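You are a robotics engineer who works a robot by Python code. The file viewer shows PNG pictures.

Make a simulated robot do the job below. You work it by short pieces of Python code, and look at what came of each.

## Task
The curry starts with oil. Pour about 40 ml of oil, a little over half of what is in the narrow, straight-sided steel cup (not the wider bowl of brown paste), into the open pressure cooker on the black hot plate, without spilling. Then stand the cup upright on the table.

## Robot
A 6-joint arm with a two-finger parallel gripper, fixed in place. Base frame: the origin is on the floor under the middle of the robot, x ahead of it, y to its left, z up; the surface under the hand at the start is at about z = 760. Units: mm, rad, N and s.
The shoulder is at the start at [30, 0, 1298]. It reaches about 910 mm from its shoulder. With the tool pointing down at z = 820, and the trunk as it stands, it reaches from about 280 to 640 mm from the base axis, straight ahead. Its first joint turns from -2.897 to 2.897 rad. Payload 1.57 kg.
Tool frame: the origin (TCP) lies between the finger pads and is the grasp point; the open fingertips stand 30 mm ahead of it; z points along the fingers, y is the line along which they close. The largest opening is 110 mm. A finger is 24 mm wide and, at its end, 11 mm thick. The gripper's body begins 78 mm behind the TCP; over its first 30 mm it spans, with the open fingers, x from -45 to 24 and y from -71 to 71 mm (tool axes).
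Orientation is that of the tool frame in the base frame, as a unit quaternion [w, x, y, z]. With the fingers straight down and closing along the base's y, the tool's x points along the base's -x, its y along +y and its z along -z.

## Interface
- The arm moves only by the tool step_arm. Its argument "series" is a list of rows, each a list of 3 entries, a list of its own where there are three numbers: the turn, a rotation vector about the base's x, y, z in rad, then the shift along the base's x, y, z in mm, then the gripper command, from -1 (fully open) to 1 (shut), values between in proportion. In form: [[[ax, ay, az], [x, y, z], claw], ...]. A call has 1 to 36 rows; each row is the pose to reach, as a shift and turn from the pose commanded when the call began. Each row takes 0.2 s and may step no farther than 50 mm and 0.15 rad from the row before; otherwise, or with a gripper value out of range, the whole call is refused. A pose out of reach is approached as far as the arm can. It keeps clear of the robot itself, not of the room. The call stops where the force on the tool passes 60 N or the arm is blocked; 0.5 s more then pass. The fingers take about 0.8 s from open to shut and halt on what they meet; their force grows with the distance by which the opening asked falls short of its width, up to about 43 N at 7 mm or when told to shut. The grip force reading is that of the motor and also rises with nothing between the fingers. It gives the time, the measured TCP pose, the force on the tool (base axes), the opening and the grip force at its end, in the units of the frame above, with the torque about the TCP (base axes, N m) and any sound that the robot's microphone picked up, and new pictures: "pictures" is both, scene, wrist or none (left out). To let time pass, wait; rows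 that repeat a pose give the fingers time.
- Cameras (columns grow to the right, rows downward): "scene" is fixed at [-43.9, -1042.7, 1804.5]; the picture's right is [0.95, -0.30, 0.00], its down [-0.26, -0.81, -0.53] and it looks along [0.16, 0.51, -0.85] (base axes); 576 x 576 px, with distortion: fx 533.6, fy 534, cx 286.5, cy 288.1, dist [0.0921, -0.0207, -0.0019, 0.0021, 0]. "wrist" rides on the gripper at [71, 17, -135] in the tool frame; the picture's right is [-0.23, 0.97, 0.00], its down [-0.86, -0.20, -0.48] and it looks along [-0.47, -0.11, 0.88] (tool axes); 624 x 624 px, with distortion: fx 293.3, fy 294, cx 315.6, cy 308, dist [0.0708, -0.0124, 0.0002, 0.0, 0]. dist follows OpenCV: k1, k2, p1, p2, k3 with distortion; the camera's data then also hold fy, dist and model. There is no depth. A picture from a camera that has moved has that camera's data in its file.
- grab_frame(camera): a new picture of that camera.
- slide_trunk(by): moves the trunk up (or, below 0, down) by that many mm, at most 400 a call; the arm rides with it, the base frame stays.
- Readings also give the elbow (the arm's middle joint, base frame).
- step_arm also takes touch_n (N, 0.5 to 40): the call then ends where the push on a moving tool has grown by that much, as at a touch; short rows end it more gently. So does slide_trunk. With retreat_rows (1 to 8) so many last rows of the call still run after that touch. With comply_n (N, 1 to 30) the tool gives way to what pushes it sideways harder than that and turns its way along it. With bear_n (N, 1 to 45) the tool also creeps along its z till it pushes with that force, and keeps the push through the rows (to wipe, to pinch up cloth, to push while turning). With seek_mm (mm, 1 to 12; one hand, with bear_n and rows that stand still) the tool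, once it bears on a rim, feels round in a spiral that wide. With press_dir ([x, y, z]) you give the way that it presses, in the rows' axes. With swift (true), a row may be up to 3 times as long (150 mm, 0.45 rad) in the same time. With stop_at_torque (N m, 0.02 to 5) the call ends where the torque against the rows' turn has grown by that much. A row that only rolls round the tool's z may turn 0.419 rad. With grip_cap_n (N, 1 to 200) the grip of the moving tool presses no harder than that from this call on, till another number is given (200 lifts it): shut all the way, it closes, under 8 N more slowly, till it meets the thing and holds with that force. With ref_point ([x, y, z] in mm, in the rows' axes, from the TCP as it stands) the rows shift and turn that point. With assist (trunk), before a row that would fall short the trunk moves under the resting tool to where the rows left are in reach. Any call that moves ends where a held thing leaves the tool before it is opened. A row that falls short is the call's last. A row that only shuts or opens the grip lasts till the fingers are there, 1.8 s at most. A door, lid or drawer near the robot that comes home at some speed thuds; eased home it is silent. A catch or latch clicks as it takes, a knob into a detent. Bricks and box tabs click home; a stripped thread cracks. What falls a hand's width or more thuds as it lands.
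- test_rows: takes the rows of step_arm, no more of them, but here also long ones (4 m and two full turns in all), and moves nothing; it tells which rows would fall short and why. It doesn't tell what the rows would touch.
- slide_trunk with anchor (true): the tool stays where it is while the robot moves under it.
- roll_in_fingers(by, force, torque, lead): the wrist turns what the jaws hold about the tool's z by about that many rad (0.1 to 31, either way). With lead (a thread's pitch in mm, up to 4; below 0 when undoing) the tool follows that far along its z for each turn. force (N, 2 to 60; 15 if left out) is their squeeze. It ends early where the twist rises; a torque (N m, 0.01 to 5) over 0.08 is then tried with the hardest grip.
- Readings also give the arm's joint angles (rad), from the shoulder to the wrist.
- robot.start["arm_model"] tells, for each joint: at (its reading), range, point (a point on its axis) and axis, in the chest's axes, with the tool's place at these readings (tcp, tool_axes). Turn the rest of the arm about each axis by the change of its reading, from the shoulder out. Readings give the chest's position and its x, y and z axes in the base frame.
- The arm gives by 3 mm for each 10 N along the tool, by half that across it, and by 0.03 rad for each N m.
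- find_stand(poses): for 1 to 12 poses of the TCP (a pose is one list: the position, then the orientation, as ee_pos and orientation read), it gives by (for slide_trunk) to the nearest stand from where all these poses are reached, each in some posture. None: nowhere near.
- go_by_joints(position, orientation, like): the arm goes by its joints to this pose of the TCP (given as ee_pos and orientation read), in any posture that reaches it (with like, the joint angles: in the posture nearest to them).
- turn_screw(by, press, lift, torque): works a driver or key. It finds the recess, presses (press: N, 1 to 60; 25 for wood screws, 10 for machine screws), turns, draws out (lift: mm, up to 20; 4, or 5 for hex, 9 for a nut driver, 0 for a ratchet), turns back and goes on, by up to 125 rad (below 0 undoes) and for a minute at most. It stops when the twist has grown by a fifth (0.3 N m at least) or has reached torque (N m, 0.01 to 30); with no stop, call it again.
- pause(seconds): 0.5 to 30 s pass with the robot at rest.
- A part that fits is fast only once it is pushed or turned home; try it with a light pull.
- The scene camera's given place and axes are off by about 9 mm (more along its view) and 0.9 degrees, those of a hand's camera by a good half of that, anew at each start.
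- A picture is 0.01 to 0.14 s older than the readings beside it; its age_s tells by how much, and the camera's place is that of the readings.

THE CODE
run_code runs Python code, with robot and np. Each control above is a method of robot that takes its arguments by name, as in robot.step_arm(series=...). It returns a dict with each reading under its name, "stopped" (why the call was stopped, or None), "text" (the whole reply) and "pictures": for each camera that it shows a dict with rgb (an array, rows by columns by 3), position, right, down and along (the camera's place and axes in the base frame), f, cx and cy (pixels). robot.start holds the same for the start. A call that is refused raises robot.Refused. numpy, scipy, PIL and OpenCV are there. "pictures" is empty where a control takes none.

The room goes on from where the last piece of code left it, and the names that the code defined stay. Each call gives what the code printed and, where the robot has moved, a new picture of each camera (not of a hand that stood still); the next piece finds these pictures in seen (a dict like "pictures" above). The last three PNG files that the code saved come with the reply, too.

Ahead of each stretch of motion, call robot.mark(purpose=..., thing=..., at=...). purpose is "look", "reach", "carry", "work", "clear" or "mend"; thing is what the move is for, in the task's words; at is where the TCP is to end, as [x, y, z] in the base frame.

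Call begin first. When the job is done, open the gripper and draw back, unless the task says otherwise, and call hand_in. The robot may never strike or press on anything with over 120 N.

Request:
begin()

```text
The code runs in /workdir/runs/start0.
clock: 0.0
ee_pos: [141.8, -340.6, 1292.2]
orientation: [0.0, 0.0, 1.0, -0.001]
wrist_force: [-0.1, 0.7, 0.3]
ft_torque: [0.02, -0.01, 0.0]
grip_width: 109.8
grip_force: 0.1
joint angles: [1.253, 0.061, 0.0, 1.951, -0.374, 1.332, -1.627]
elbow: [45.9, -56.1, 1636.9]
trunk travel left (down, up): [-291.0, 299.0]
chest position: [0.5, -0.7, 1296.3]
chest axes: [[1.0, 0.0, 0.0], [0.0, 1.0, 0.0], [0.0, 0.0, 1.0]]
at 0 s; pictures: scene, wrist
```

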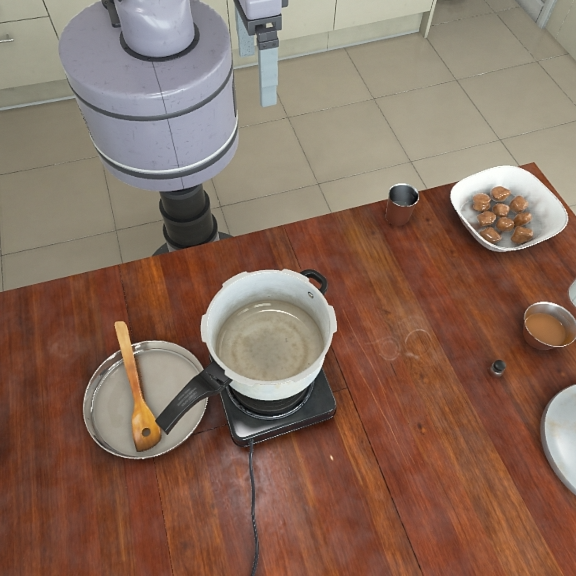

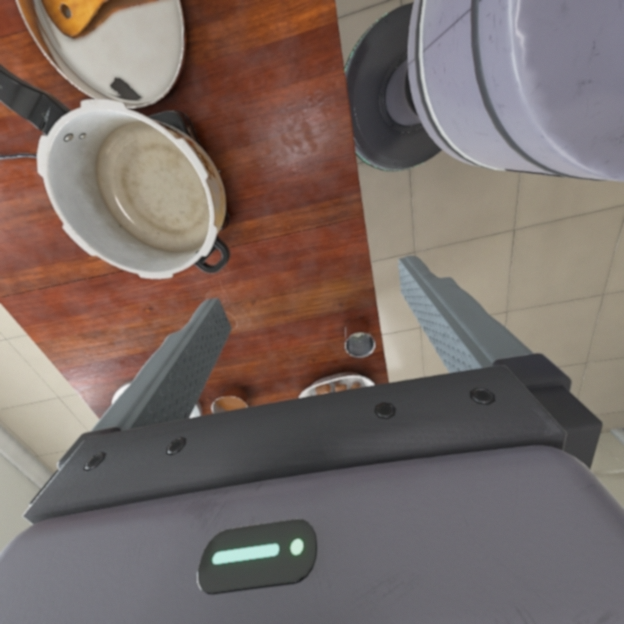

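```python
s=robot.start
for k,v in s.items():
    if k!='pictures': print(k,v)
for c,p in s['pictures'].items():
    print(c,{k:(v if k!='rgb' else v.shape) for k,v in p.items()})
from PIL import Image
import cv2
def crop(img,x0,y0,x1,y1,sc,name):
    Image.fromarray(img[y0:y1,x0:x1]).resize(((x1-x0)*sc,(y1-y0)*sc),Image.BICUBIC).save(name)
crop(s['pictures']['scene']['rgb'],370,165,440,235,12,'a.png')
crop(s['pictures']['wrist']['rgb'],325,310,395,380,12,'b.png')
crop(s['pictures']['scene']['rgb'],140,240,360,460,4,'c.png')
```

```text
stopped None
text clock: 0.0
ee_pos: [141.8, -340.6, 1292.2]
orientation: [0.0, 0.0, 1.0, -0.001]
wrist_force: [-0.1, 0.7, 0.3]
ft_torque: [0.02, -0.01, 0.0]
grip_width: 109.8
grip_force: 0.1
joint angles: [1.253, 0.061, 0.0, 1.951, -0.374, 1.332, -1.627]
elbow: [45.9, -56.1, 1636.9]
trunk travel left (down, up): [-291.0, 299.0]
chest position: [0.5, -0.7, 1296.3]
chest axes: [[1.0, 0.0, 0.0], [0.0, 1.0, 0.0], [0.0, 0.0, 1.0]]
clock 0.0
ee_pos [141.8, -340.6, 1292.2]
orientation [0.0, 0.0, 1.0, -0.001]
wrist_force [-0.1, 0.7, 0.3]
ft_torque [0.02, -0.01, 0.0]
grip_width 109.8
grip_force 0.1
joint angles [1.253, 0.061, 0.0, 1.951, -0.374, 1.332, -1.627]
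elbow [45.9, -56.1, 1636.9]
trunk travel left (down, up) [-291.0, 299.0]
chest position [0.5, -0.7, 1296.3]
chest axes [[1.0, 0.0, 0.0], [0.0, 1.0, 0.0], [0.0, 0.0, 1.0]]
arm_model {'at': [1.2528, 0.06126, 0.0, 1.9518, -0.37437, 1.33134, -1.62682], 'range': [[-2.86234, 2.86234], [-1.46608, 2.05949], [0.0, 0.0], [0.03491, 2.56563], [-2.86234, 2.86234], [-2.86234, 2.86234], [-3.00197, 3.00197]], 'point': [[30.0, 0.0, -161.9], [30.0, 0.0, 0.0], [32.0, -6.0, 102.8], [48.0, -54.6, 340.3], [81.5, -156.5, 329.9], [142.4, -341.4, 237.7], [142.4, -341.4, 167.7]], 'axis': [[0.0, 0.0, -1.0], [0.9498, 0.3127, 0.0], [0.0, 0.0, 0.0], [0.9498, 0.3127, 0.0], [0.2826, -0.8584, -0.4281], [0.8645, -0.0486, -0.5002], [-0.0001, 0.0, -1.0]], 'slides': [False, False, False, False, False, False, False], 'tcp': [142.4, -341.4, -5.3], 'tool_axes': [[-1.0, 0.0, 0.0001], [0.0, 1.0, 0.0], [-0.0001, 0.0, -1.0]]}
scene {'position': array([  -43.9, -1042.7,  1804.5]), 'right': array([ 0.9534, -0.3017,  0.    ]), 'down': array([-0.2551, -0.806 , -0.5341]), 'along': array([ 0.1612,  0.5092, -0.8454]), 'f': 533.6, 'cx': 286.5, 'cy': 288.1, 'fy': 534.0, 'dist': array([ 0.0921, -0.0207, -0.0019,  0.0021,  0.    ]), 'model': 'radial', 'age_s': 0.075, 'rgb': (576, 576, 3)}
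wrist {'position': array([  72. , -323.9, 1427.9]), 'right': array([0.2272, 0.9738, 0.0018]), 'down': array([ 0.8558, -0.2005,  0.477 ]), 'along': array([ 0.4649, -0.1068, -0.8789]), 'f': 293.3, 'cx': 315.6, 'cy': 308.0, 'fy': 294.0, 'dist': array([ 0.0708, -0.0124,  0.0002,  0.    ,  0.    ]), 'model': 'radial', 'age_s': 0.042, 'rgb': (624, 624, 3)}
at 0 s; pictures: a.png, b.png, c.png
```

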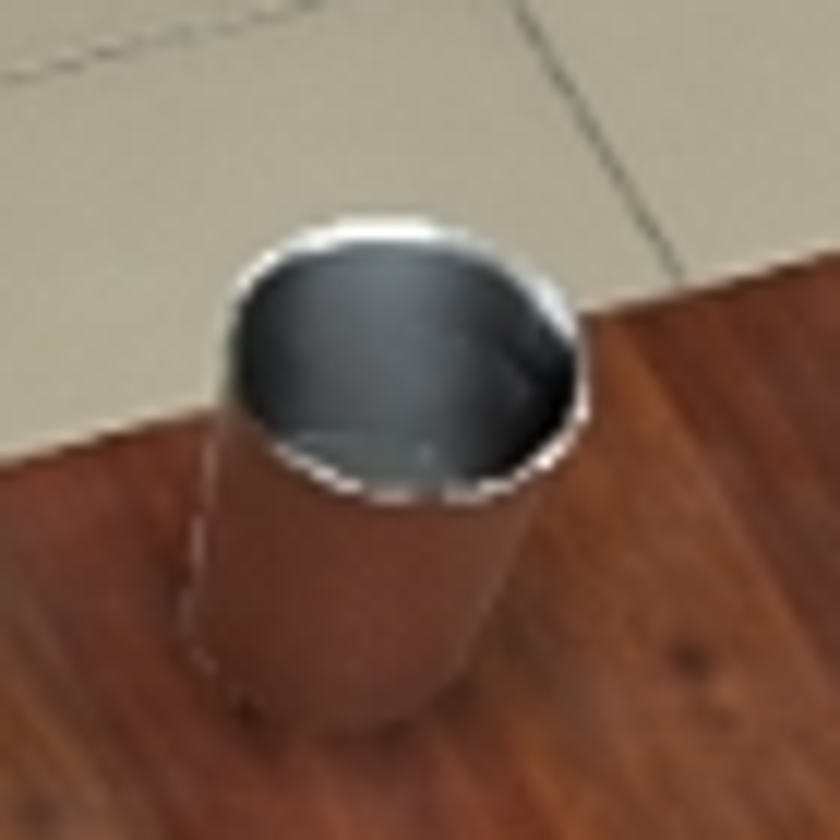

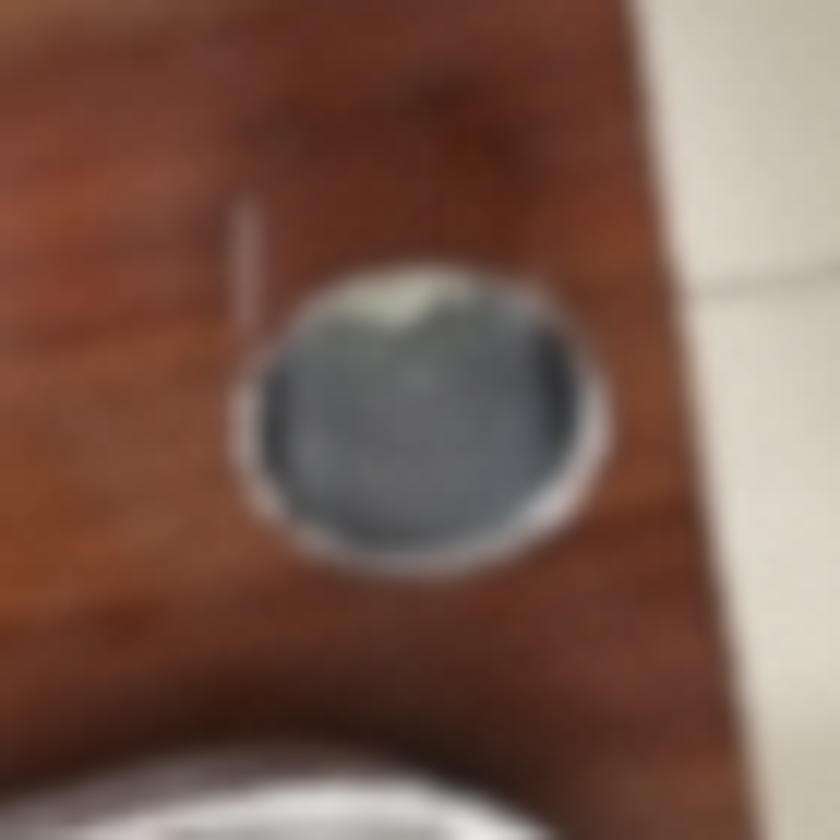

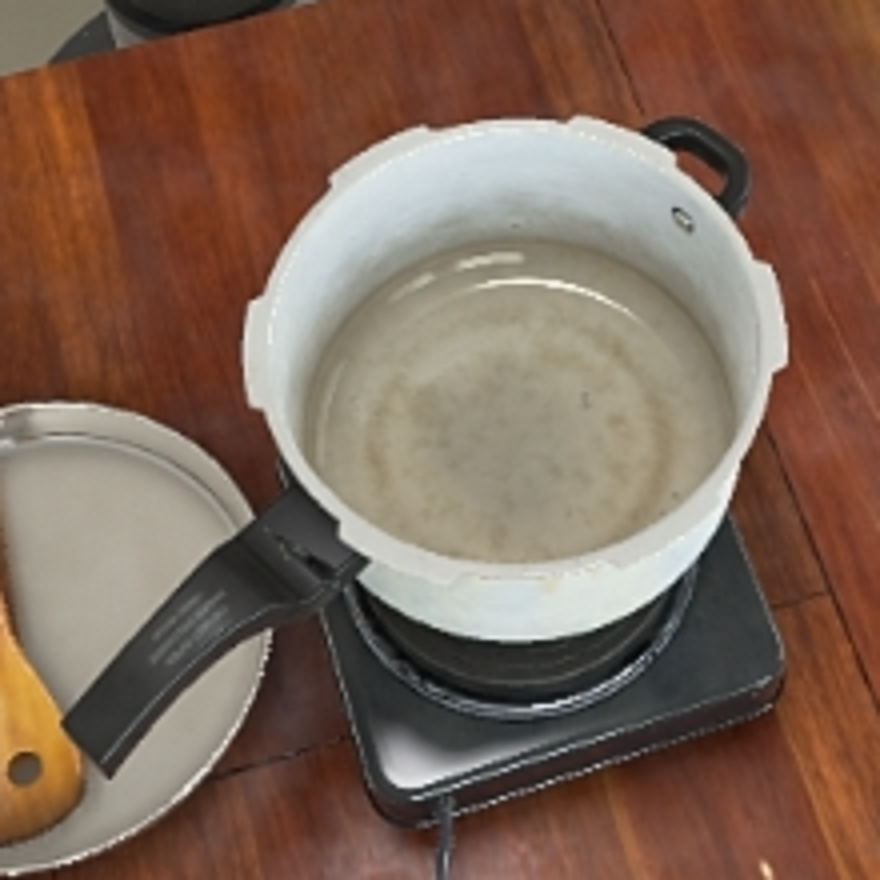

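```python
from scipy.spatial.transform import Rotation as Rot
from scipy.optimize import least_squares
def Kd(p): return np.array([[p['f'],0,p['cx']],[0,p['fy'],p['cy']],[0,0,1.]]),np.array(p['dist'],float)
def Rc(p): return np.stack([p['right'],p['down'],p['along']],1)
def ray(p,uv):
    K,d=Kd(p); uv=np.array(uv,float).reshape(-1,1,2)
    n=cv2.undistortPoints(uv,K,d).reshape(-1,2)
    r=np.c_[n,np.ones(len(n))]@Rc(p).T
    return r/np.linalg.norm(r,axis=1,keepdims=True)
def onz(p,uv,z):
    r=ray(p,uv); t=(z-p['position'][2])/r[:,2]
    return p['position']+r*t[:,None]
def proj(p,X):
    K,d=Kd(p); X=np.array(X,float).reshape(-1,3)
    Xc=(X-p['position'])@Rc(p)
    return cv2.projectPoints(Xc,np.zeros(3),np.zeros(3),K,d)[0].reshape(-1,2)
def tri(obs):
    A=np.zeros((3,3));b=np.zeros(3);rs=[]
    for p,uv in obs:
        r=ray(p,uv)[0];M=np.eye(3)-np.outer(r,r);A+=M;b+=M@p['position'];rs.append((M,p['position']))
    X=np.linalg.solve(A,b)
    return X,[round(float(np.linalg.norm(M@(X-o))),1) for M,o in rs]
S0=s['pictures']['scene'];W0=s['pictures']['wrist']
def un(x0,y0,sc,pts): return (np.array(pts,float)+0.5)/sc-0.5+[x0,y0]
cs=un(370,165,12,[408,360]); cw=un(325,310,12,[422,420])
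print(cs,cw,tri([(S0,cs),(W0,cw)]))
for z in (820,830,840,850):
    print(z,onz(S0,un(370,165,12,[[228,340],[590,380],[408,360],[390,218],[430,502]]),z).round(1))
    print(z,onz(W0,un(325,310,12,[[232,420],[610,420],[422,420],[422,265],[422,578]]),z).round(1))
print('small handle',tri([(S0,[321,273]),(W0,[224,267])]))
print('rivet',tri([(S0,[310.5,294.5]),(W0,[0,0])]))
crop(W0['rgb'],0,60,260,320,4,'c.png')
Image.fromarray(S0['rgb']).resize((1152,1152),Image.BICUBIC).save('a.png')
Image.fromarray(W0['rgb']).resize((1248,1248),Image.BICUBIC).save('b.png')
```

```text
[403.54166667 194.54166667] [359.70833333 344.54166667] (array([ 474.58682199, -315.47932238,  871.904314  ]), [6.5, 6.5])
820 [[ 463.6 -263.3  820. ]
 [ 528.2 -295.7  820. ]
 [ 495.9 -279.5  820. ]
 [ 508.  -242.9  820. ]
 [ 484.8 -315.2  820. ]]
820 [[ 511.8 -352.1  820. ]
 [ 529.7 -274.9  820. ]
 [ 520.8 -313.2  820. ]
 [ 482.6 -307.1  820. ]
 [ 561.7 -319.8  820. ]]
830 [[ 458.5 -271.2  830. ]
 [ 522.4 -303.3  830. ]
 [ 490.4 -287.2  830. ]
 [ 502.4 -251.   830. ]
 [ 479.4 -322.6  830. ]]
830 [[ 504.6 -351.6  830. ]
 [ 522.1 -275.7  830. ]
 [ 513.4 -313.4  830. ]
 [ 475.8 -307.3  830. ]
 [ 553.7 -319.9  830. ]]
840 [[ 453.3 -279.1  840. ]
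 [ 516.5 -310.9  840. ]
 [ 484.9 -295.   840. ]
 [ 496.8 -259.1  840. ]
 [ 474.  -330.   840. ]]
840 [[ 497.3 -351.1  840. ]
 [ 514.6 -276.5  840. ]
 [ 506.1 -313.6  840. ]
 [ 469.1 -307.6  840. ]
 [ 545.6 -320.   840. ]]
850 [[ 448.2 -287.   850. ]
 [ 510.7 -318.5  850. ]
 [ 479.4 -302.7  850. ]
 [ 491.2 -267.3  850. ]
 [ 468.7 -337.4  850. ]]
850 [[ 490.1 -350.7  850. ]
 [ 507.1 -277.3  850. ]
 [ 498.7 -313.7  850. ]
 [ 462.3 -307.9  850. ]
 [ 537.6 -320.   850. ]]
small handle (array([ 201.62670203, -514.76713497,  951.82937904]), [9.0, 9.0])
rivet (array([  28.41729188, -584.98960762, 1101.1861258 ]), [109.0, 109.0])
at 0 s; pictures: c.png, a.png, b.png
```

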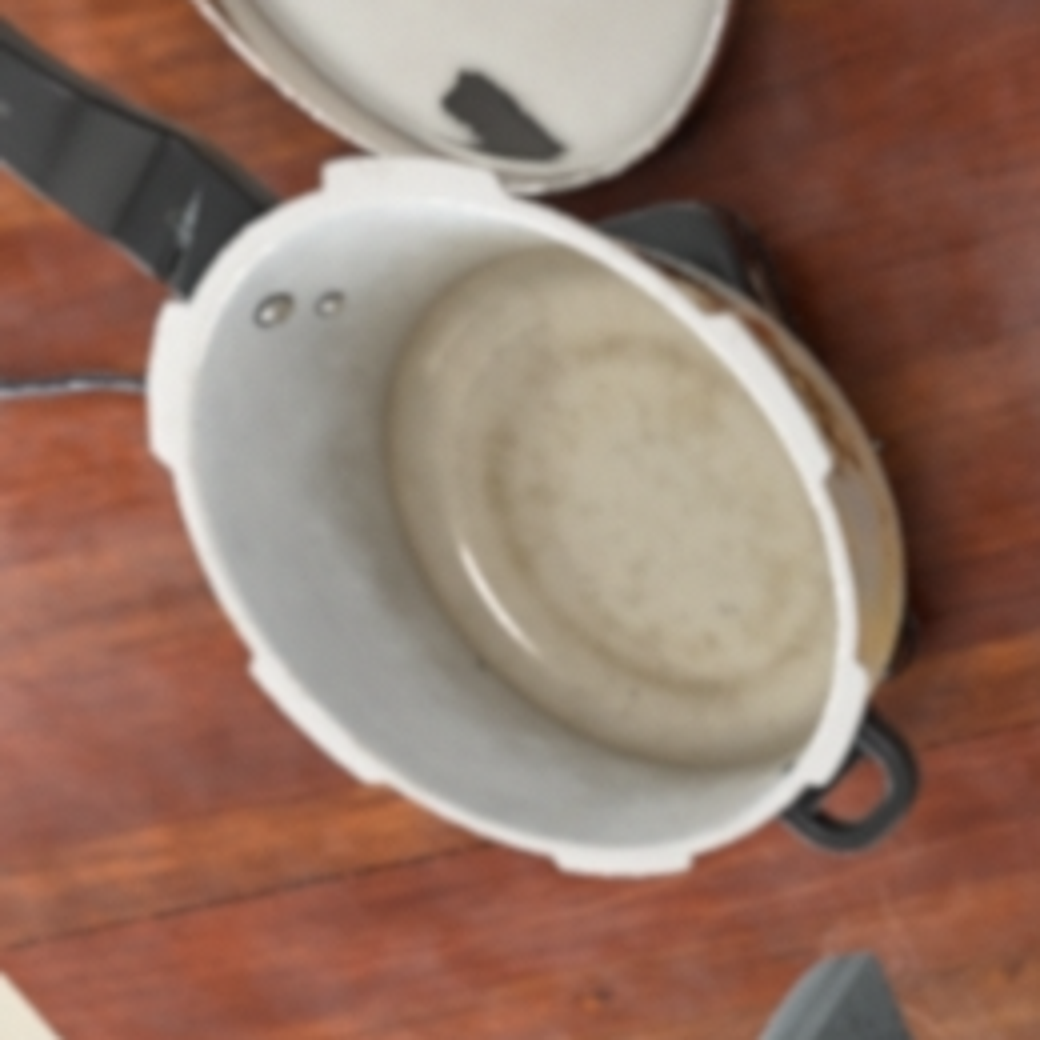

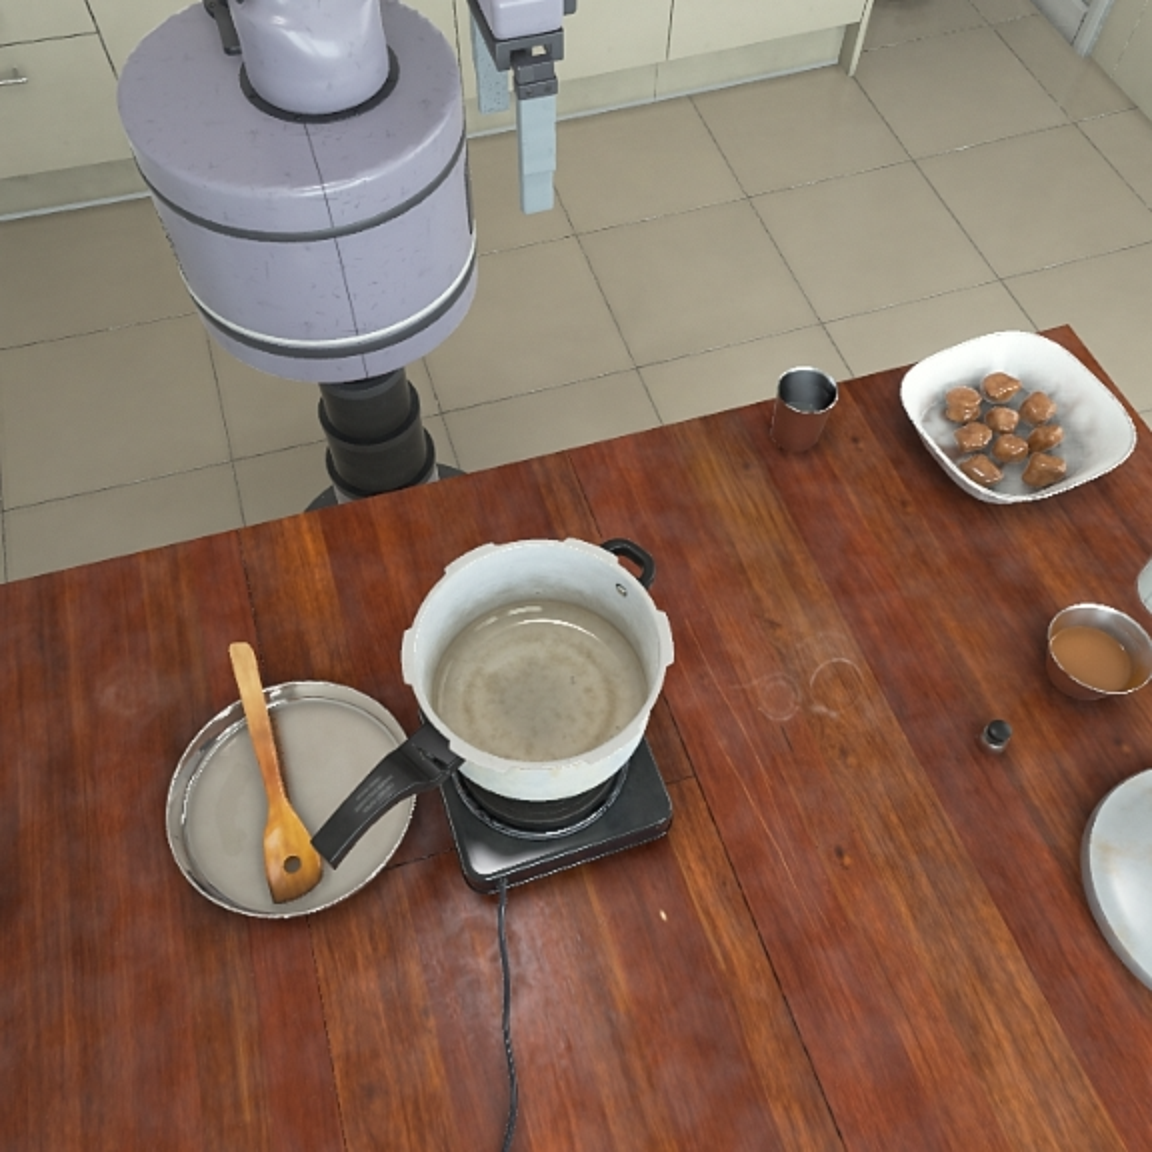

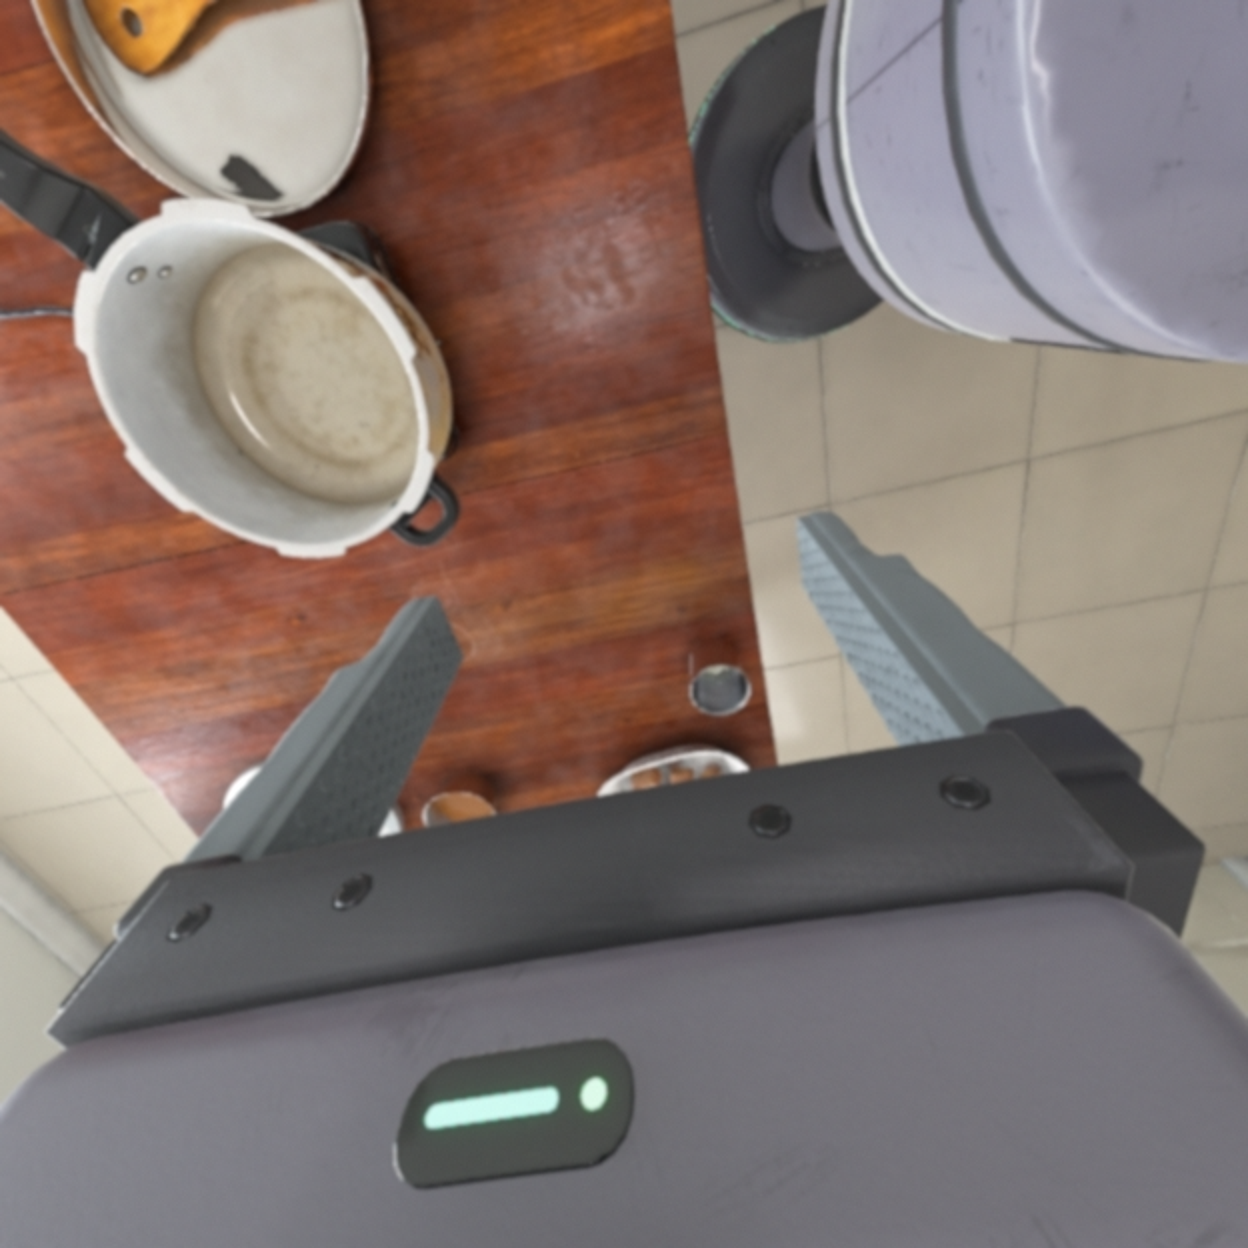

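```python
crop(S0['rgb'],225,0,305,120,9,'a.png')
# average several frames to cut the grain
def avg(cam,n=8):
    fs=[robot.grab_frame(camera=cam) for i in range(n)]
    ps=[f['pictures'][cam] if 'pictures' in f else f for f in fs]
    p=dict(ps[-1]); p['rgb']=np.clip(np.mean([q['rgb'].astype(float) for q in ps],0)+.5,0,255).astype(np.uint8)
    return p,fs[-1]
f=robot.grab_frame(camera='scene'); print({k:v for k,v in f.items() if k!='pictures'})
print(np.abs(f['pictures']['scene']['rgb'].astype(int)-S0['rgb']).mean())
ls=un(140,240,4,[(247,403),(250,303),(330,180),(425,125),(578,115),(675,155),(770,263),(786,365),(450,583),(340,535)])
lw=un(0,60,4,[(325,163),(495,172),(735,316),(830,468),(868,672),(828,783),(692,868),(558,868),(152,452),(162,305)])
for a,b in zip(ls,lw): print(tri([(S0,a),(W0,b)]))
print('hole',tri([(S0,un(0,0,2,[292,863])),(W0,un(0,0,2,[133,22]))]))
print('knot',tri([(S0,un(0,0,2,[843,855])),(W0,un(0,0,2,[505,603]))]))
print('edge',onz(S0,un(0,0,2,[[0,584],[300,514],[660,427],[1068,325]]),760).round(1),onz(W0,un(0,0,2,[[671,0],[716,340],[776,760]]),760).round(1))
tips=np.array([[141.8+dx,-340.6+dy,1292.2-30] for dy in(-66,-55,55,66) for dx in(-12,12)])
print(proj(S0,tips)); print(proj(W0,tips))
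crop(W0['rgb'],170,240,470,400,4,'b.png')
```

```text
{'stopped': None, 'text': 'taken', 'taken': ''}
0.8019667888374485
(array([ -47.20054969, -597.28007074,  963.51076619]), [11.5, 11.5])
(array([ -35.07076394, -548.15005218,  962.81120403]), [11.4, 11.4])
(array([  15.19392746, -493.32878269,  961.67427011]), [11.3, 11.3])
(array([  64.72167302, -479.70067758,  967.86517867]), [10.8, 10.8])
(array([ 134.36553713, -494.82843595,  968.26651855]), [9.6, 9.6])
(array([ 171.87978287, -528.2625497 ,  966.26898414]), [10.0, 10.0])
(array([ 193.89701853, -596.84006705,  966.3872292 ]), [9.7, 9.7])
(array([ 182.17190307, -648.59763493,  966.95477568]), [9.5, 9.5])
(array([  14.16396017, -703.10499051,  963.55465517]), [10.4, 10.4])
(array([ -23.52205627, -669.75853393,  964.90335126]), [11.4, 11.4])
hole (array([-193.66596011, -658.21070264,  778.60032862]), [12.4, 12.4])
knot (array([ 494.50222631, -699.14580969,  363.01621799]), [48.0, 48.0])
edge [[-465.3 -228.2  760. ]
 [-130.  -230.6  760. ]
 [ 327.1 -233.2  760. ]
 [ 895.6 -236.5  760. ]] [[-110.5 -247.9  760. ]
 [ 133.2 -248.7  760. ]
 [ 708.8 -251.9  760. ]]
[[269.11121302 109.86830169]
 [284.3568716  106.58099935]
 [267.03354114 105.12083954]
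 [282.19200002 101.87708368]
 [247.60306299  60.60896351]
 [261.95190226  57.76182545]
 [245.78399377  56.43185754]
 [260.05750961  53.62083172]]
[[205.01234117 286.73476239]
 [220.05564509 319.61786289]
 [222.13810722 283.02179435]
 [236.18970155 316.25454353]
 [403.72587675 242.36390506]
 [407.04145819 280.44451823]
 [423.666866   237.75866453]
 [425.71224685 276.51023177]]
at 0 s; pictures: a.png, b.png
```

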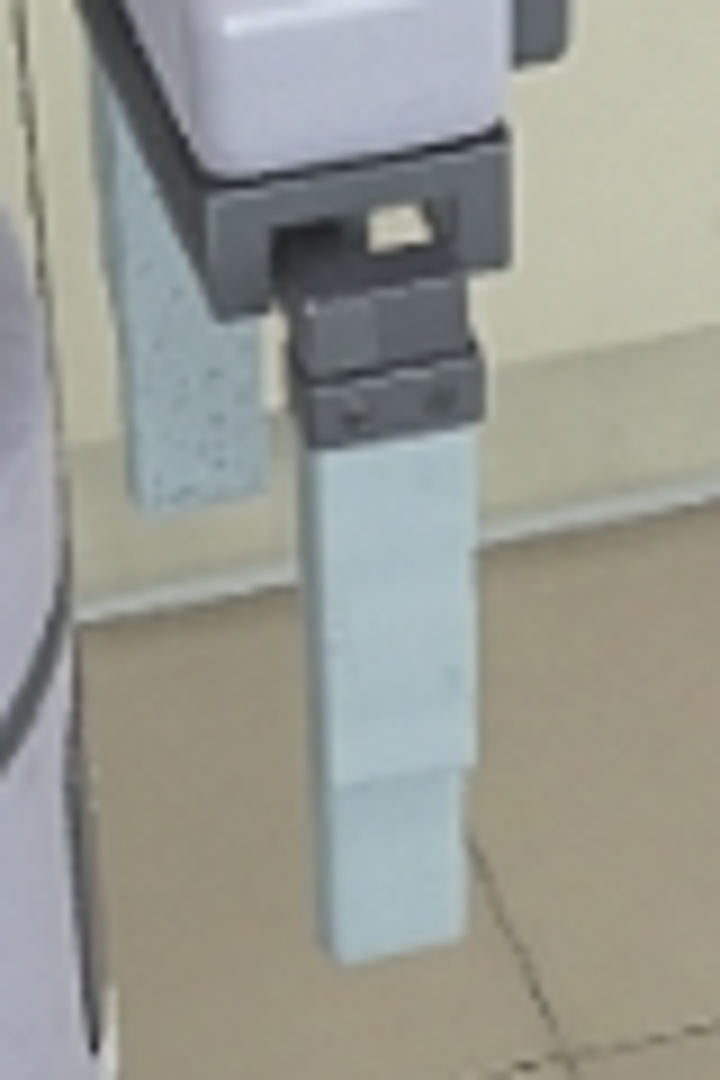

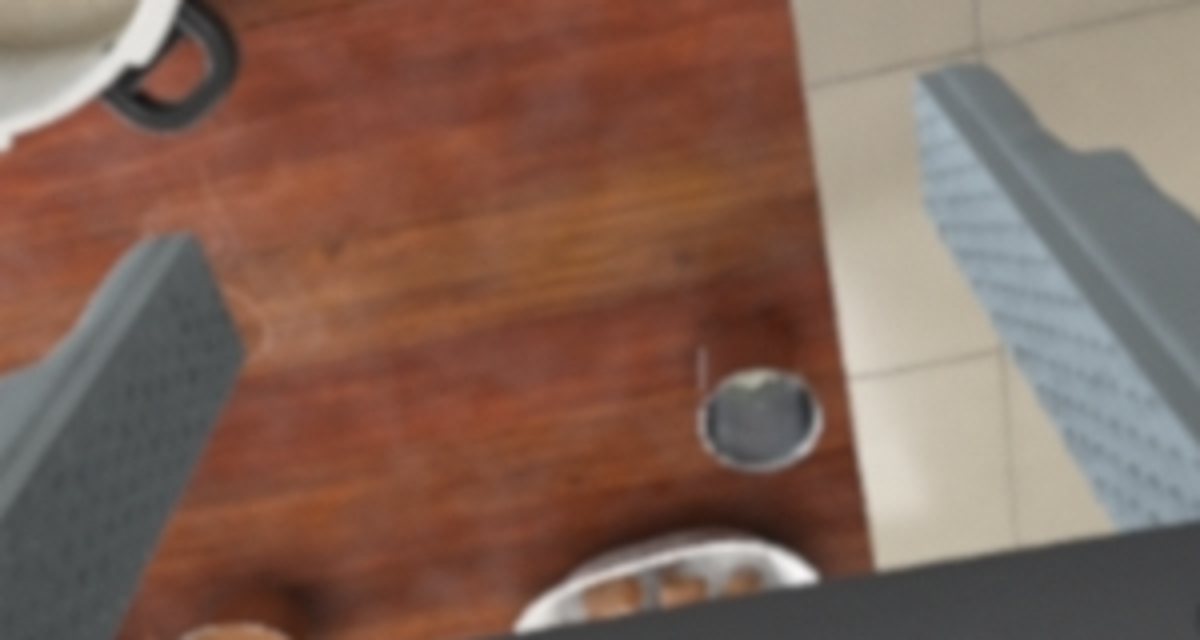

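```python
def rect(p,z,x0=-400,x1=900,y0=-1000,y1=-150,res=1.0):
    xs=np.arange(x0,x1,res);ys=np.arange(y1,y0,-res)
    X,Y=np.meshgrid(xs,ys);P=np.c_[X.ravel(),Y.ravel(),np.full(X.size,z)]
    Xc=(P-p['position'])@Rc(p)
    x=Xc[:,0]/Xc[:,2];y=Xc[:,1]/Xc[:,2];r2=x*x+y*y;k1,k2,p1,p2,k3=p['dist']
    g=1+k1*r2+k2*r2*r2
    u=p['f']*(x*g+2*p1*x*y+p2*(r2+2*x*x))+p['cx'];v=p['fy']*(y*g+p1*(r2+2*y*y)+2*p2*x*y)+p['cy']
    bad=(Xc[:,2]<=0)|(r2>3);u[bad]=-9;v[bad]=-9
    return cv2.remap(p['rgb'],u.reshape(X.shape).astype('f4'),v.reshape(X.shape).astype('f4'),cv2.INTER_CUBIC)
def q2R(q): return Rot.from_quat([q[1],q[2],q[3],q[0]])
def R2q(R):
    q=R.as_quat(); return [float(q[3]),float(q[0]),float(q[1]),float(q[2])]
def adj(p,e):
    # e: shift (cam axes, mm), rotation (cam axes, rad)
    R=Rc(p); q=dict(p); q['position']=p['position']+R@e[:3]
    R2=R@Rot.from_rotvec(e[3:6]).as_matrix(); q['right'],q['down'],q['along']=R2.T
    return q
tcp0=np.array(s['ee_pos']);R0=q2R(s['orientation'])
def tp(v): return tcp0+R0.apply(v)
# fingertip edge middles
fs_obs=[(tp([0,-65.5,30]),un(225,0,9,[400,953])),(tp([0,55,30]),un(225,0,9,[203,508]))]
fw_obs=[(tp([0,-55,30]),un(170,240,4,[220,292])),(tp([0,55,30]),un(170,240,4,[920,142]))]
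es=un(0,0,2,[[0,584],[300,514],[660,427],[1068,325]]);ew=un(0,0,2,[[671,0],[716,340],[776,760]])
def res0(x):
    S=adj(S0,x[:6]);W=adj(W0,x[6:12]);zt=x[12];zl=x[13];r=[]
    r+=list(x[:3]/[5,5,9])+list(x[3:6]/0.009)+list(x[6:9]/[3,3,5])+list(x[9:12]/0.005)+[(zt-760)/5]
    for a,b in zip(ls,lw): r+=list((onz(S,a,zl)-onz(W,b,zl))[0,:2]/2.5)
    for X,uv in fs_obs: r+=list((proj(S,X)[0]-uv)/1.0)
    for X,uv in fw_obs: r+=list((proj(W,X)[0]-uv)/2.5)
    for a,b in [(cs,cw),(un(0,0,2,[292,863]),un(0,0,2,[133,22]))]:
        ra=ray(S,a)[0];rb=ray(W,b)[0];n=np.cross(ra,rb);n/=np.linalg.norm(n);r.append(n@(S['position']-W['position'])/2)
    E=np.r_[onz(S,es,zt),onz(W,ew,zt)]
    r+=list((E[:,1]-x[14]-x[15]*E[:,0])/2)
    return np.array(r)
o=least_squares(res0,np.r_[np.zeros(12),760,965,-240,0],x_scale='jac');x=o.x
np.set_printoptions(suppress=True,precision=3,linewidth=160)
print(x,o.fun.round(1))
S=adj(S0,x[:6]);W=adj(W0,x[6:12])
print('cup',tri([(S,cs),(W,cw)]))
print(np.array([tri([(S,a),(W,b)])[0] for a,b in zip(ls,lw)]))
Image.fromarray(rect(S,x[12])).save('a.png');Image.fromarray(rect(W,x[12])).save('b.png')
```

```text
[   4.544   -0.476    4.36    -0.003    0.009   -0.       2.201   -6.297   -2.501    0.004    0.003    0.003  760.312  954.559 -241.635   -0.006] [ 0.9 -0.1  0.5 -0.4  1.  -0.   0.7 -2.1 -0.5  0.8  0.6  0.6  0.1 -0.4  0.3 -0.2 -0.2 -0.4 -1.3  0.   0.6  0.4  0.2 -0.2 -0.7 -0.2 -0.3  0.1  0.5  0.1  0.1
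 -0.3  0.9 -0.1 -0.2 -0.1  0.1  0.6 -0.3 -0.2 -0.3 -0.5  0.1 -0.  -0.1  0.   0.1  0.   0.2 -0.3]
cup (array([ 494.412, -307.689,  843.935]), [0.5, 0.5])
[[ -45.556 -596.443  955.048]
 [ -33.25  -547.055  953.962]
 [  17.523 -492.079  951.25 ]
 [  67.722 -478.584  956.058]
 [ 138.623 -494.35   954.992]
 [ 176.779 -528.581  952.811]
 [ 198.731 -598.36   953.957]
 [ 186.382 -650.623  955.582]
 [  15.946 -703.713  954.715]
 [ -21.926 -669.695  956.348]]
at 0 s; pictures: a.png, b.png
```

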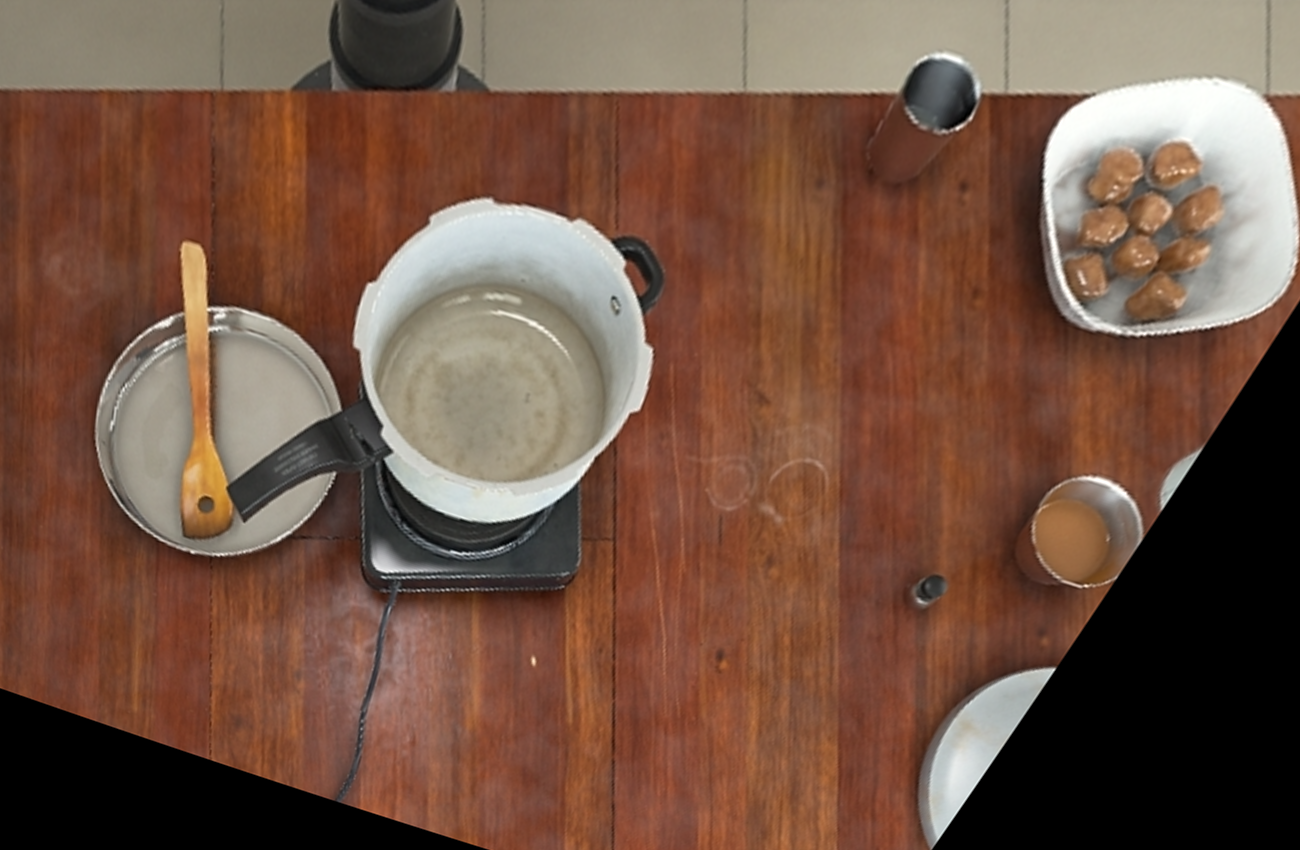

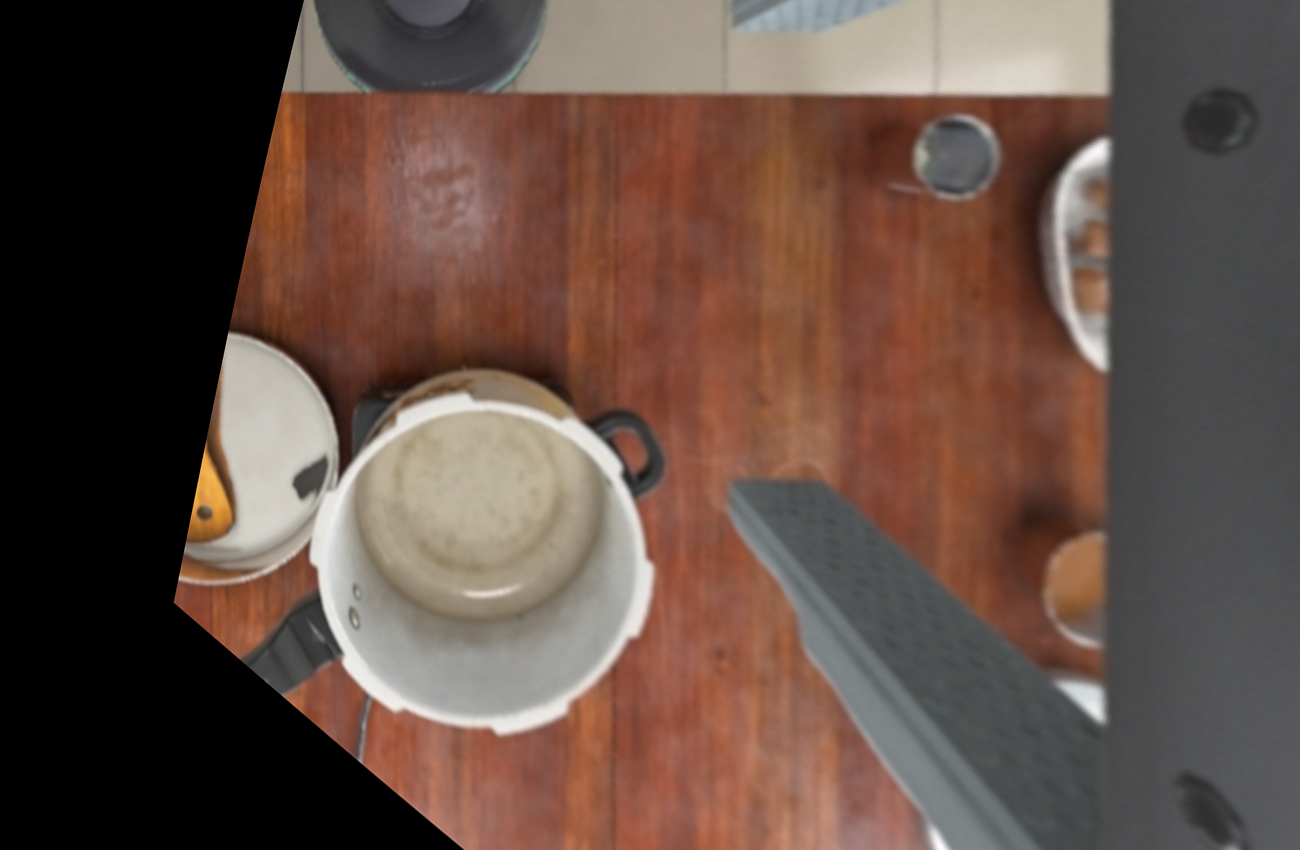

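```python
eS=x[:6].copy();eW=x[6:12].copy()
AM=s['arm_model'];at=np.array(AM['at']);PT=np.array(AM['point']);AX=np.array(AM['axis']);RG=np.array(AM['range'])
def fk(q,chest=np.array(s['chest position'])):
    R=np.eye(3);t=np.zeros(3);pts=[]
    for i in range(7):
        pts.append(R@PT[i]+t+chest)
        if i==2: continue
        a=AX[i]/np.linalg.norm(AX[i]);Ri=Rot.from_rotvec(a*(q[i]-at[i])).as_matrix()
        t=R@(PT[i]-Ri@PT[i])+t;R=R@Ri
    return R@np.array(AM['tcp'])+t+chest,Rot.from_matrix(R@np.array(AM['tool_axes']).T),np.array(pts)
idx=[0,1,3,4,5,6]
def ik(p,R,q0):
    def f(v):
        q=np.zeros(7);q[idx]=v;P,Q,_=fk(q)
        return np.r_[(P-p)/200,(Q*R.inv()).as_rotvec()]
    o=least_squares(f,np.array(q0)[idx],method='lm');q=np.zeros(7);q[idx]=o.x
    return q,np.linalg.norm(o.fun)
def ori(az,pitch):
    a=np.radians(az);b=np.radians(pitch);d=np.array([np.cos(a),np.sin(a),0]);up=np.array([0,0,1.])
    z=d*np.cos(b)-up*np.sin(b);xx=d*np.sin(b)+up*np.cos(b)
    return Rot.from_matrix(np.stack([xx,np.cross(z,xx),z],1))
cup=np.array([494.5,-308,805.]);pot=np.array([77,-599,955.])
def sim(keys,n=12):
    q=at.copy();prev=(tcp0,-180,90)
    for k in keys:
        mx=0
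        for t in np.linspace(0,1,n+1)[1:]:
            p=prev[0]*(1-t)+np.array(k[0])*t;q2,e=ik(p,ori(prev[1]*(1-t)+k[1]*t,prev[2]*(1-t)+k[2]*t),q);mx=max(mx,np.abs(q2-q).max());q=q2
        print(np.round(k[0]),k[1:],q.round(2),'err %.3f step %.2f'%(e,mx),'OK' if np.all((q>=RG[:,0]-1e-9)&(q<=RG[:,1]+1e-9)) else 'LIM','wrist',fk(q)[2][5].round(),'elb',fk(q)[2][3].round())
        prev=(np.array(k[0]),k[1],k[2])
for az,az2 in((-90,-150),(-100,-165),(-70,-135)):
    print(az,az2);pit=30
    z=ori(az,pit).apply([0,0,1]);d=np.array([np.cos(np.radians(az2)),np.sin(np.radians(az2)),0])
    sim([(cup-100*z,az,pit),(cup,az,pit),(cup+[0,0,230],az,pit),(pot-20*d+[0,0,80],az2,pit),(pot-20*d+[0,0,70],az2,pit+40),(pot-15*d+[0,0,55],az2,pit+78)])
```

```text
-90 -150
[ 494. -221.  855.] (-90, 30) [ 0.02  1.54  0.    1.34 -1.78  1.25 -0.66] err 0.000 step 0.17 OK wrist [495. -11. 977.] elb [ 375.   -8. 1272.]
[ 494. -308.  805.] (-90, 30) [ 0.21  1.71  0.    1.1  -1.9   1.19 -0.72] err 0.000 step 0.03 OK wrist [495. -98. 927.] elb [ 358.  -69. 1214.]
[ 494. -308. 1035.] (-90, 30) [ 0.21  1.05  0.    1.68 -1.86  1.19 -0.79] err 0.000 step 0.08 OK wrist [ 495.  -98. 1157.] elb [ 340.  -65. 1434.]
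[  94. -589. 1035.] (-150, 30) [ 1.1   1.17  0.    1.36 -1.66  1.32 -1.06] err 0.000 step 0.12 OK wrist [ 277. -484. 1157.] elb [ 181. -295. 1395.]
[  94. -589. 1025.] (-150, 70) [ 1.33  1.01  0.    1.33 -0.73  0.89 -1.73] err 0.000 step 0.09 OK wrist [ 166. -547. 1253.] elb [ 105. -302. 1447.]
[  90. -592. 1010.] (-150, 108) [ 1.58  1.25  0.    0.86 -0.13  1.44 -2.64] err 0.000 step 0.09 OK wrist [  25. -629. 1241.] elb [  28. -338. 1371.]
-100 -165
[ 510. -223.  855.] (-100, 30) [ 0.03  1.62  0.    1.06 -1.59  1.38 -0.9 ] err 0.000 step 0.23 OK wrist [546. -15. 977.] elb [ 371.  -10. 1243.]
[ 494. -308.  805.] (-100, 30) [ 0.2   1.78  0.    0.86 -1.69  1.3  -0.93] err 0.000 step 0.02 OK wrist [ 531. -101.  927.] elb [ 352.  -65. 1188.]
[ 494. -308. 1035.] (-100, 30) [ 0.2   1.11  0.    1.52 -1.68  1.31 -0.94] err 0.000 step 0.10 OK wrist [ 531. -101. 1157.] elb [ 348.  -64. 1415.]
[  96. -594. 1035.] (-165, 30) [ 1.11  1.33  0.    0.97 -1.54  1.63 -1.33] err 0.000 step 0.18 OK wrist [ 300. -539. 1157.] elb [ 183. -307. 1341.]
[  96. -594. 1025.] (-165, 70) [ 1.32  1.09  0.    1.16 -0.73  1.1  -1.61] err 0.000 step 0.08 OK wrist [ 177. -572. 1253.] elb [ 110. -311. 1424.]
[  91. -595. 1010.] (-165, 108) [ 1.59  1.19  0.    0.98 -0.01  1.28 -2.39] err 0.000 step 0.07 OK wrist [  19. -615. 1241.] elb [  24. -333. 1390.]
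-70 -135
[ 465. -227.  855.] (-70, 30) [ 0.08  1.47  0.    1.73 -2.38  1.26 -0.29] err 0.000 step 0.23 OK wrist [393. -29. 977.] elb [ 375.  -27. 1295.]
[ 494. -308.  805.] (-70, 30) [ 0.27  1.63  0.    1.41 -2.46  1.16 -0.41] err 0.000 step 0.03 OK wrist [ 423. -110.  927.] elb [ 358.  -92. 1238.]
[ 494. -308. 1035.] (-70, 30) [ 0.27  0.98  0.    1.95 -2.37  1.09 -0.51] err 0.000 step 0.07 OK wrist [ 423. -110. 1157.] elb [ 324.  -83. 1459.]
[  91. -585. 1035.] (-135, 30) [ 1.12  1.07  0.    1.64 -1.94  1.12 -0.8 ] err 0.000 step 0.10 OK wrist [ 240. -436. 1157.] elb [ 169. -288. 1430.]
[  91. -585. 1025.] (-135, 70) [ 1.35  0.95  0.    1.46 -0.72  0.7  -1.89] err 0.000 step 0.14 OK wrist [ 150. -526. 1253.] elb [  97. -294. 1466.]
[  88. -588. 1010.] (-135, 108) [ 1.56  1.31  0.    0.72 -0.25  1.6  -2.9 ] err 0.000 step 0.13 OK wrist [  34. -641. 1241.] elb [  33. -342. 1350.]
at 0 s; pictures: none, as the robot has not moved
```

```python
cmd={'p':tcp0.copy(),'R':R0}
def rows_for(poses,claw):
    out=[]
    for i,(p,R) in enumerate(poses):
        c=claw[i] if hasattr(claw,'__len__') else claw
        out.append([[float(v) for v in (R*cmd['R'].inv()).as_rotvec()],[float(v) for v in (p-cmd['p'])],float(c)])
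    return out
def steps(poses):
    ps=[(cmd['p'],cmd['R'])]+list(poses)
    return max(np.linalg.norm(a[0]-b[0]) for a,b in zip(ps,ps[1:])),max((a[1]*b[1].inv()).magnitude() for a,b in zip(ps,ps[1:]))
log=[]
def go(poses,claw,**kw):
    r=robot.step_arm(series=rows_for(poses,claw),pictures='both',**kw)
    if r['stopped'] is None: cmd['p'],cmd['R']=np.array(poses[-1][0],float),poses[-1][1]
    else: cmd['p'],cmd['R']=np.array(r['ee_pos']),q2R(r['orientation'])
    log.append(r);print(r['stopped'],r['text']);return r
def ease(n): 
    t=np.arange(1,n+1)/n;return t*t*(3-2*t)
pre=np.array([494.5,-245,880.]);Rg=ori(-90,30)
rv=(Rg*R0.inv()).as_rotvec()
ctrl=np.array([430,-235,1100.])
poses=[((1-u)**2*tcp0+2*u*(1-u)*ctrl+u*u*pre,Rot.from_rotvec(rv*u)*R0) for u in ease(21)]
print(steps(poses));t=robot.test_rows(series=rows_for(poses,-1));print(t['text'])
q=at.copy()
for p,R in poses[::2]:
    q,e=ik(p,R,q);print(q.round(2),round(e,3),fk(q)[2][5].round())
```

```text
(np.float64(40.85176248053122), 0.13008608296202992)
every row is in reach
[ 1.24  0.05  0.    1.97 -0.38  1.32 -1.61] 0.0 [ 147. -337. 1533.]
[ 1.12  0.06  0.    2.02 -0.41  1.22 -1.5 ] 0.0 [ 184. -317. 1513.]
[ 0.92  0.11  0.    2.08 -0.49  1.07 -1.29] 0.0 [ 245. -281. 1476.]
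[ 0.69  0.25  0.    2.11 -0.67  0.94 -1.01] 0.0 [ 316. -235. 1423.]
[ 0.48  0.45  0.    2.06 -0.91  0.89 -0.75] 0.0 [ 385. -183. 1356.]
[ 0.31  0.69  0.    1.95 -1.16  0.93 -0.58] 0.0 [ 439. -133. 1278.]
[ 0.2   0.92  0.    1.81 -1.37  1.01 -0.53] 0.0 [ 475.  -92. 1198.]
[ 0.13  1.13  0.    1.67 -1.55  1.09 -0.55] 0.0 [ 493.  -62. 1122.]
[ 0.09  1.3   0.    1.54 -1.69  1.17 -0.59] 0.0 [ 498.  -45. 1060.]
[ 0.08  1.42  0.    1.44 -1.79  1.22 -0.64] 0.0 [ 496.  -37. 1017.]
[ 0.07  1.46  0.    1.41 -1.83  1.23 -0.65] 0.0 [ 495.  -35. 1002.]
at 0 s; pictures: scene, wrist
```

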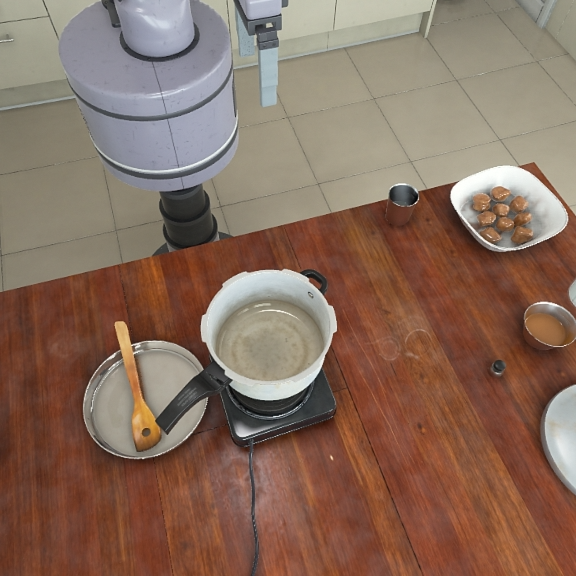

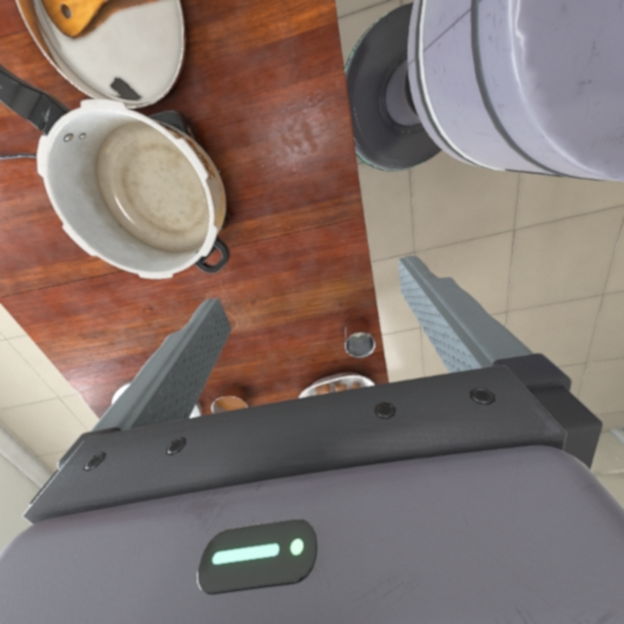

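```python
robot.mark(purpose='reach',thing='narrow steel cup of oil',at=[494.5,-308,805])
r=go(poses,-1)
W1=r['pictures']['wrist'];S1=r['pictures']['scene'];r1=r
```

```text
None clock: 4.7
ee_pos: [494.7, -245.9, 881.3]
orientation: [0.353, 0.613, -0.613, 0.351]
wrist_force: [-0.5, -0.6, 0.0]
ft_torque: [-0.01, 0.0, 0.01]
grip_width: 109.8
grip_force: 0.2
joint angles: [0.077, 1.464, 0.0, 1.401, -1.824, 1.229, -0.661]
elbow: [372.5, -27.0, 1296.5]
joints allow a turn about the tool's z of: [3.665, -2.269]
trunk travel left (down, up): [-291.0, 299.0]
chest position: [0.5, -0.7, 1296.3]
chest axes: [[1.0, 0.0, 0.0], [0.0, 1.0, 0.0], [0.0, 0.0, 1.0]]
at 5 s; pictures: scene, wrist
```

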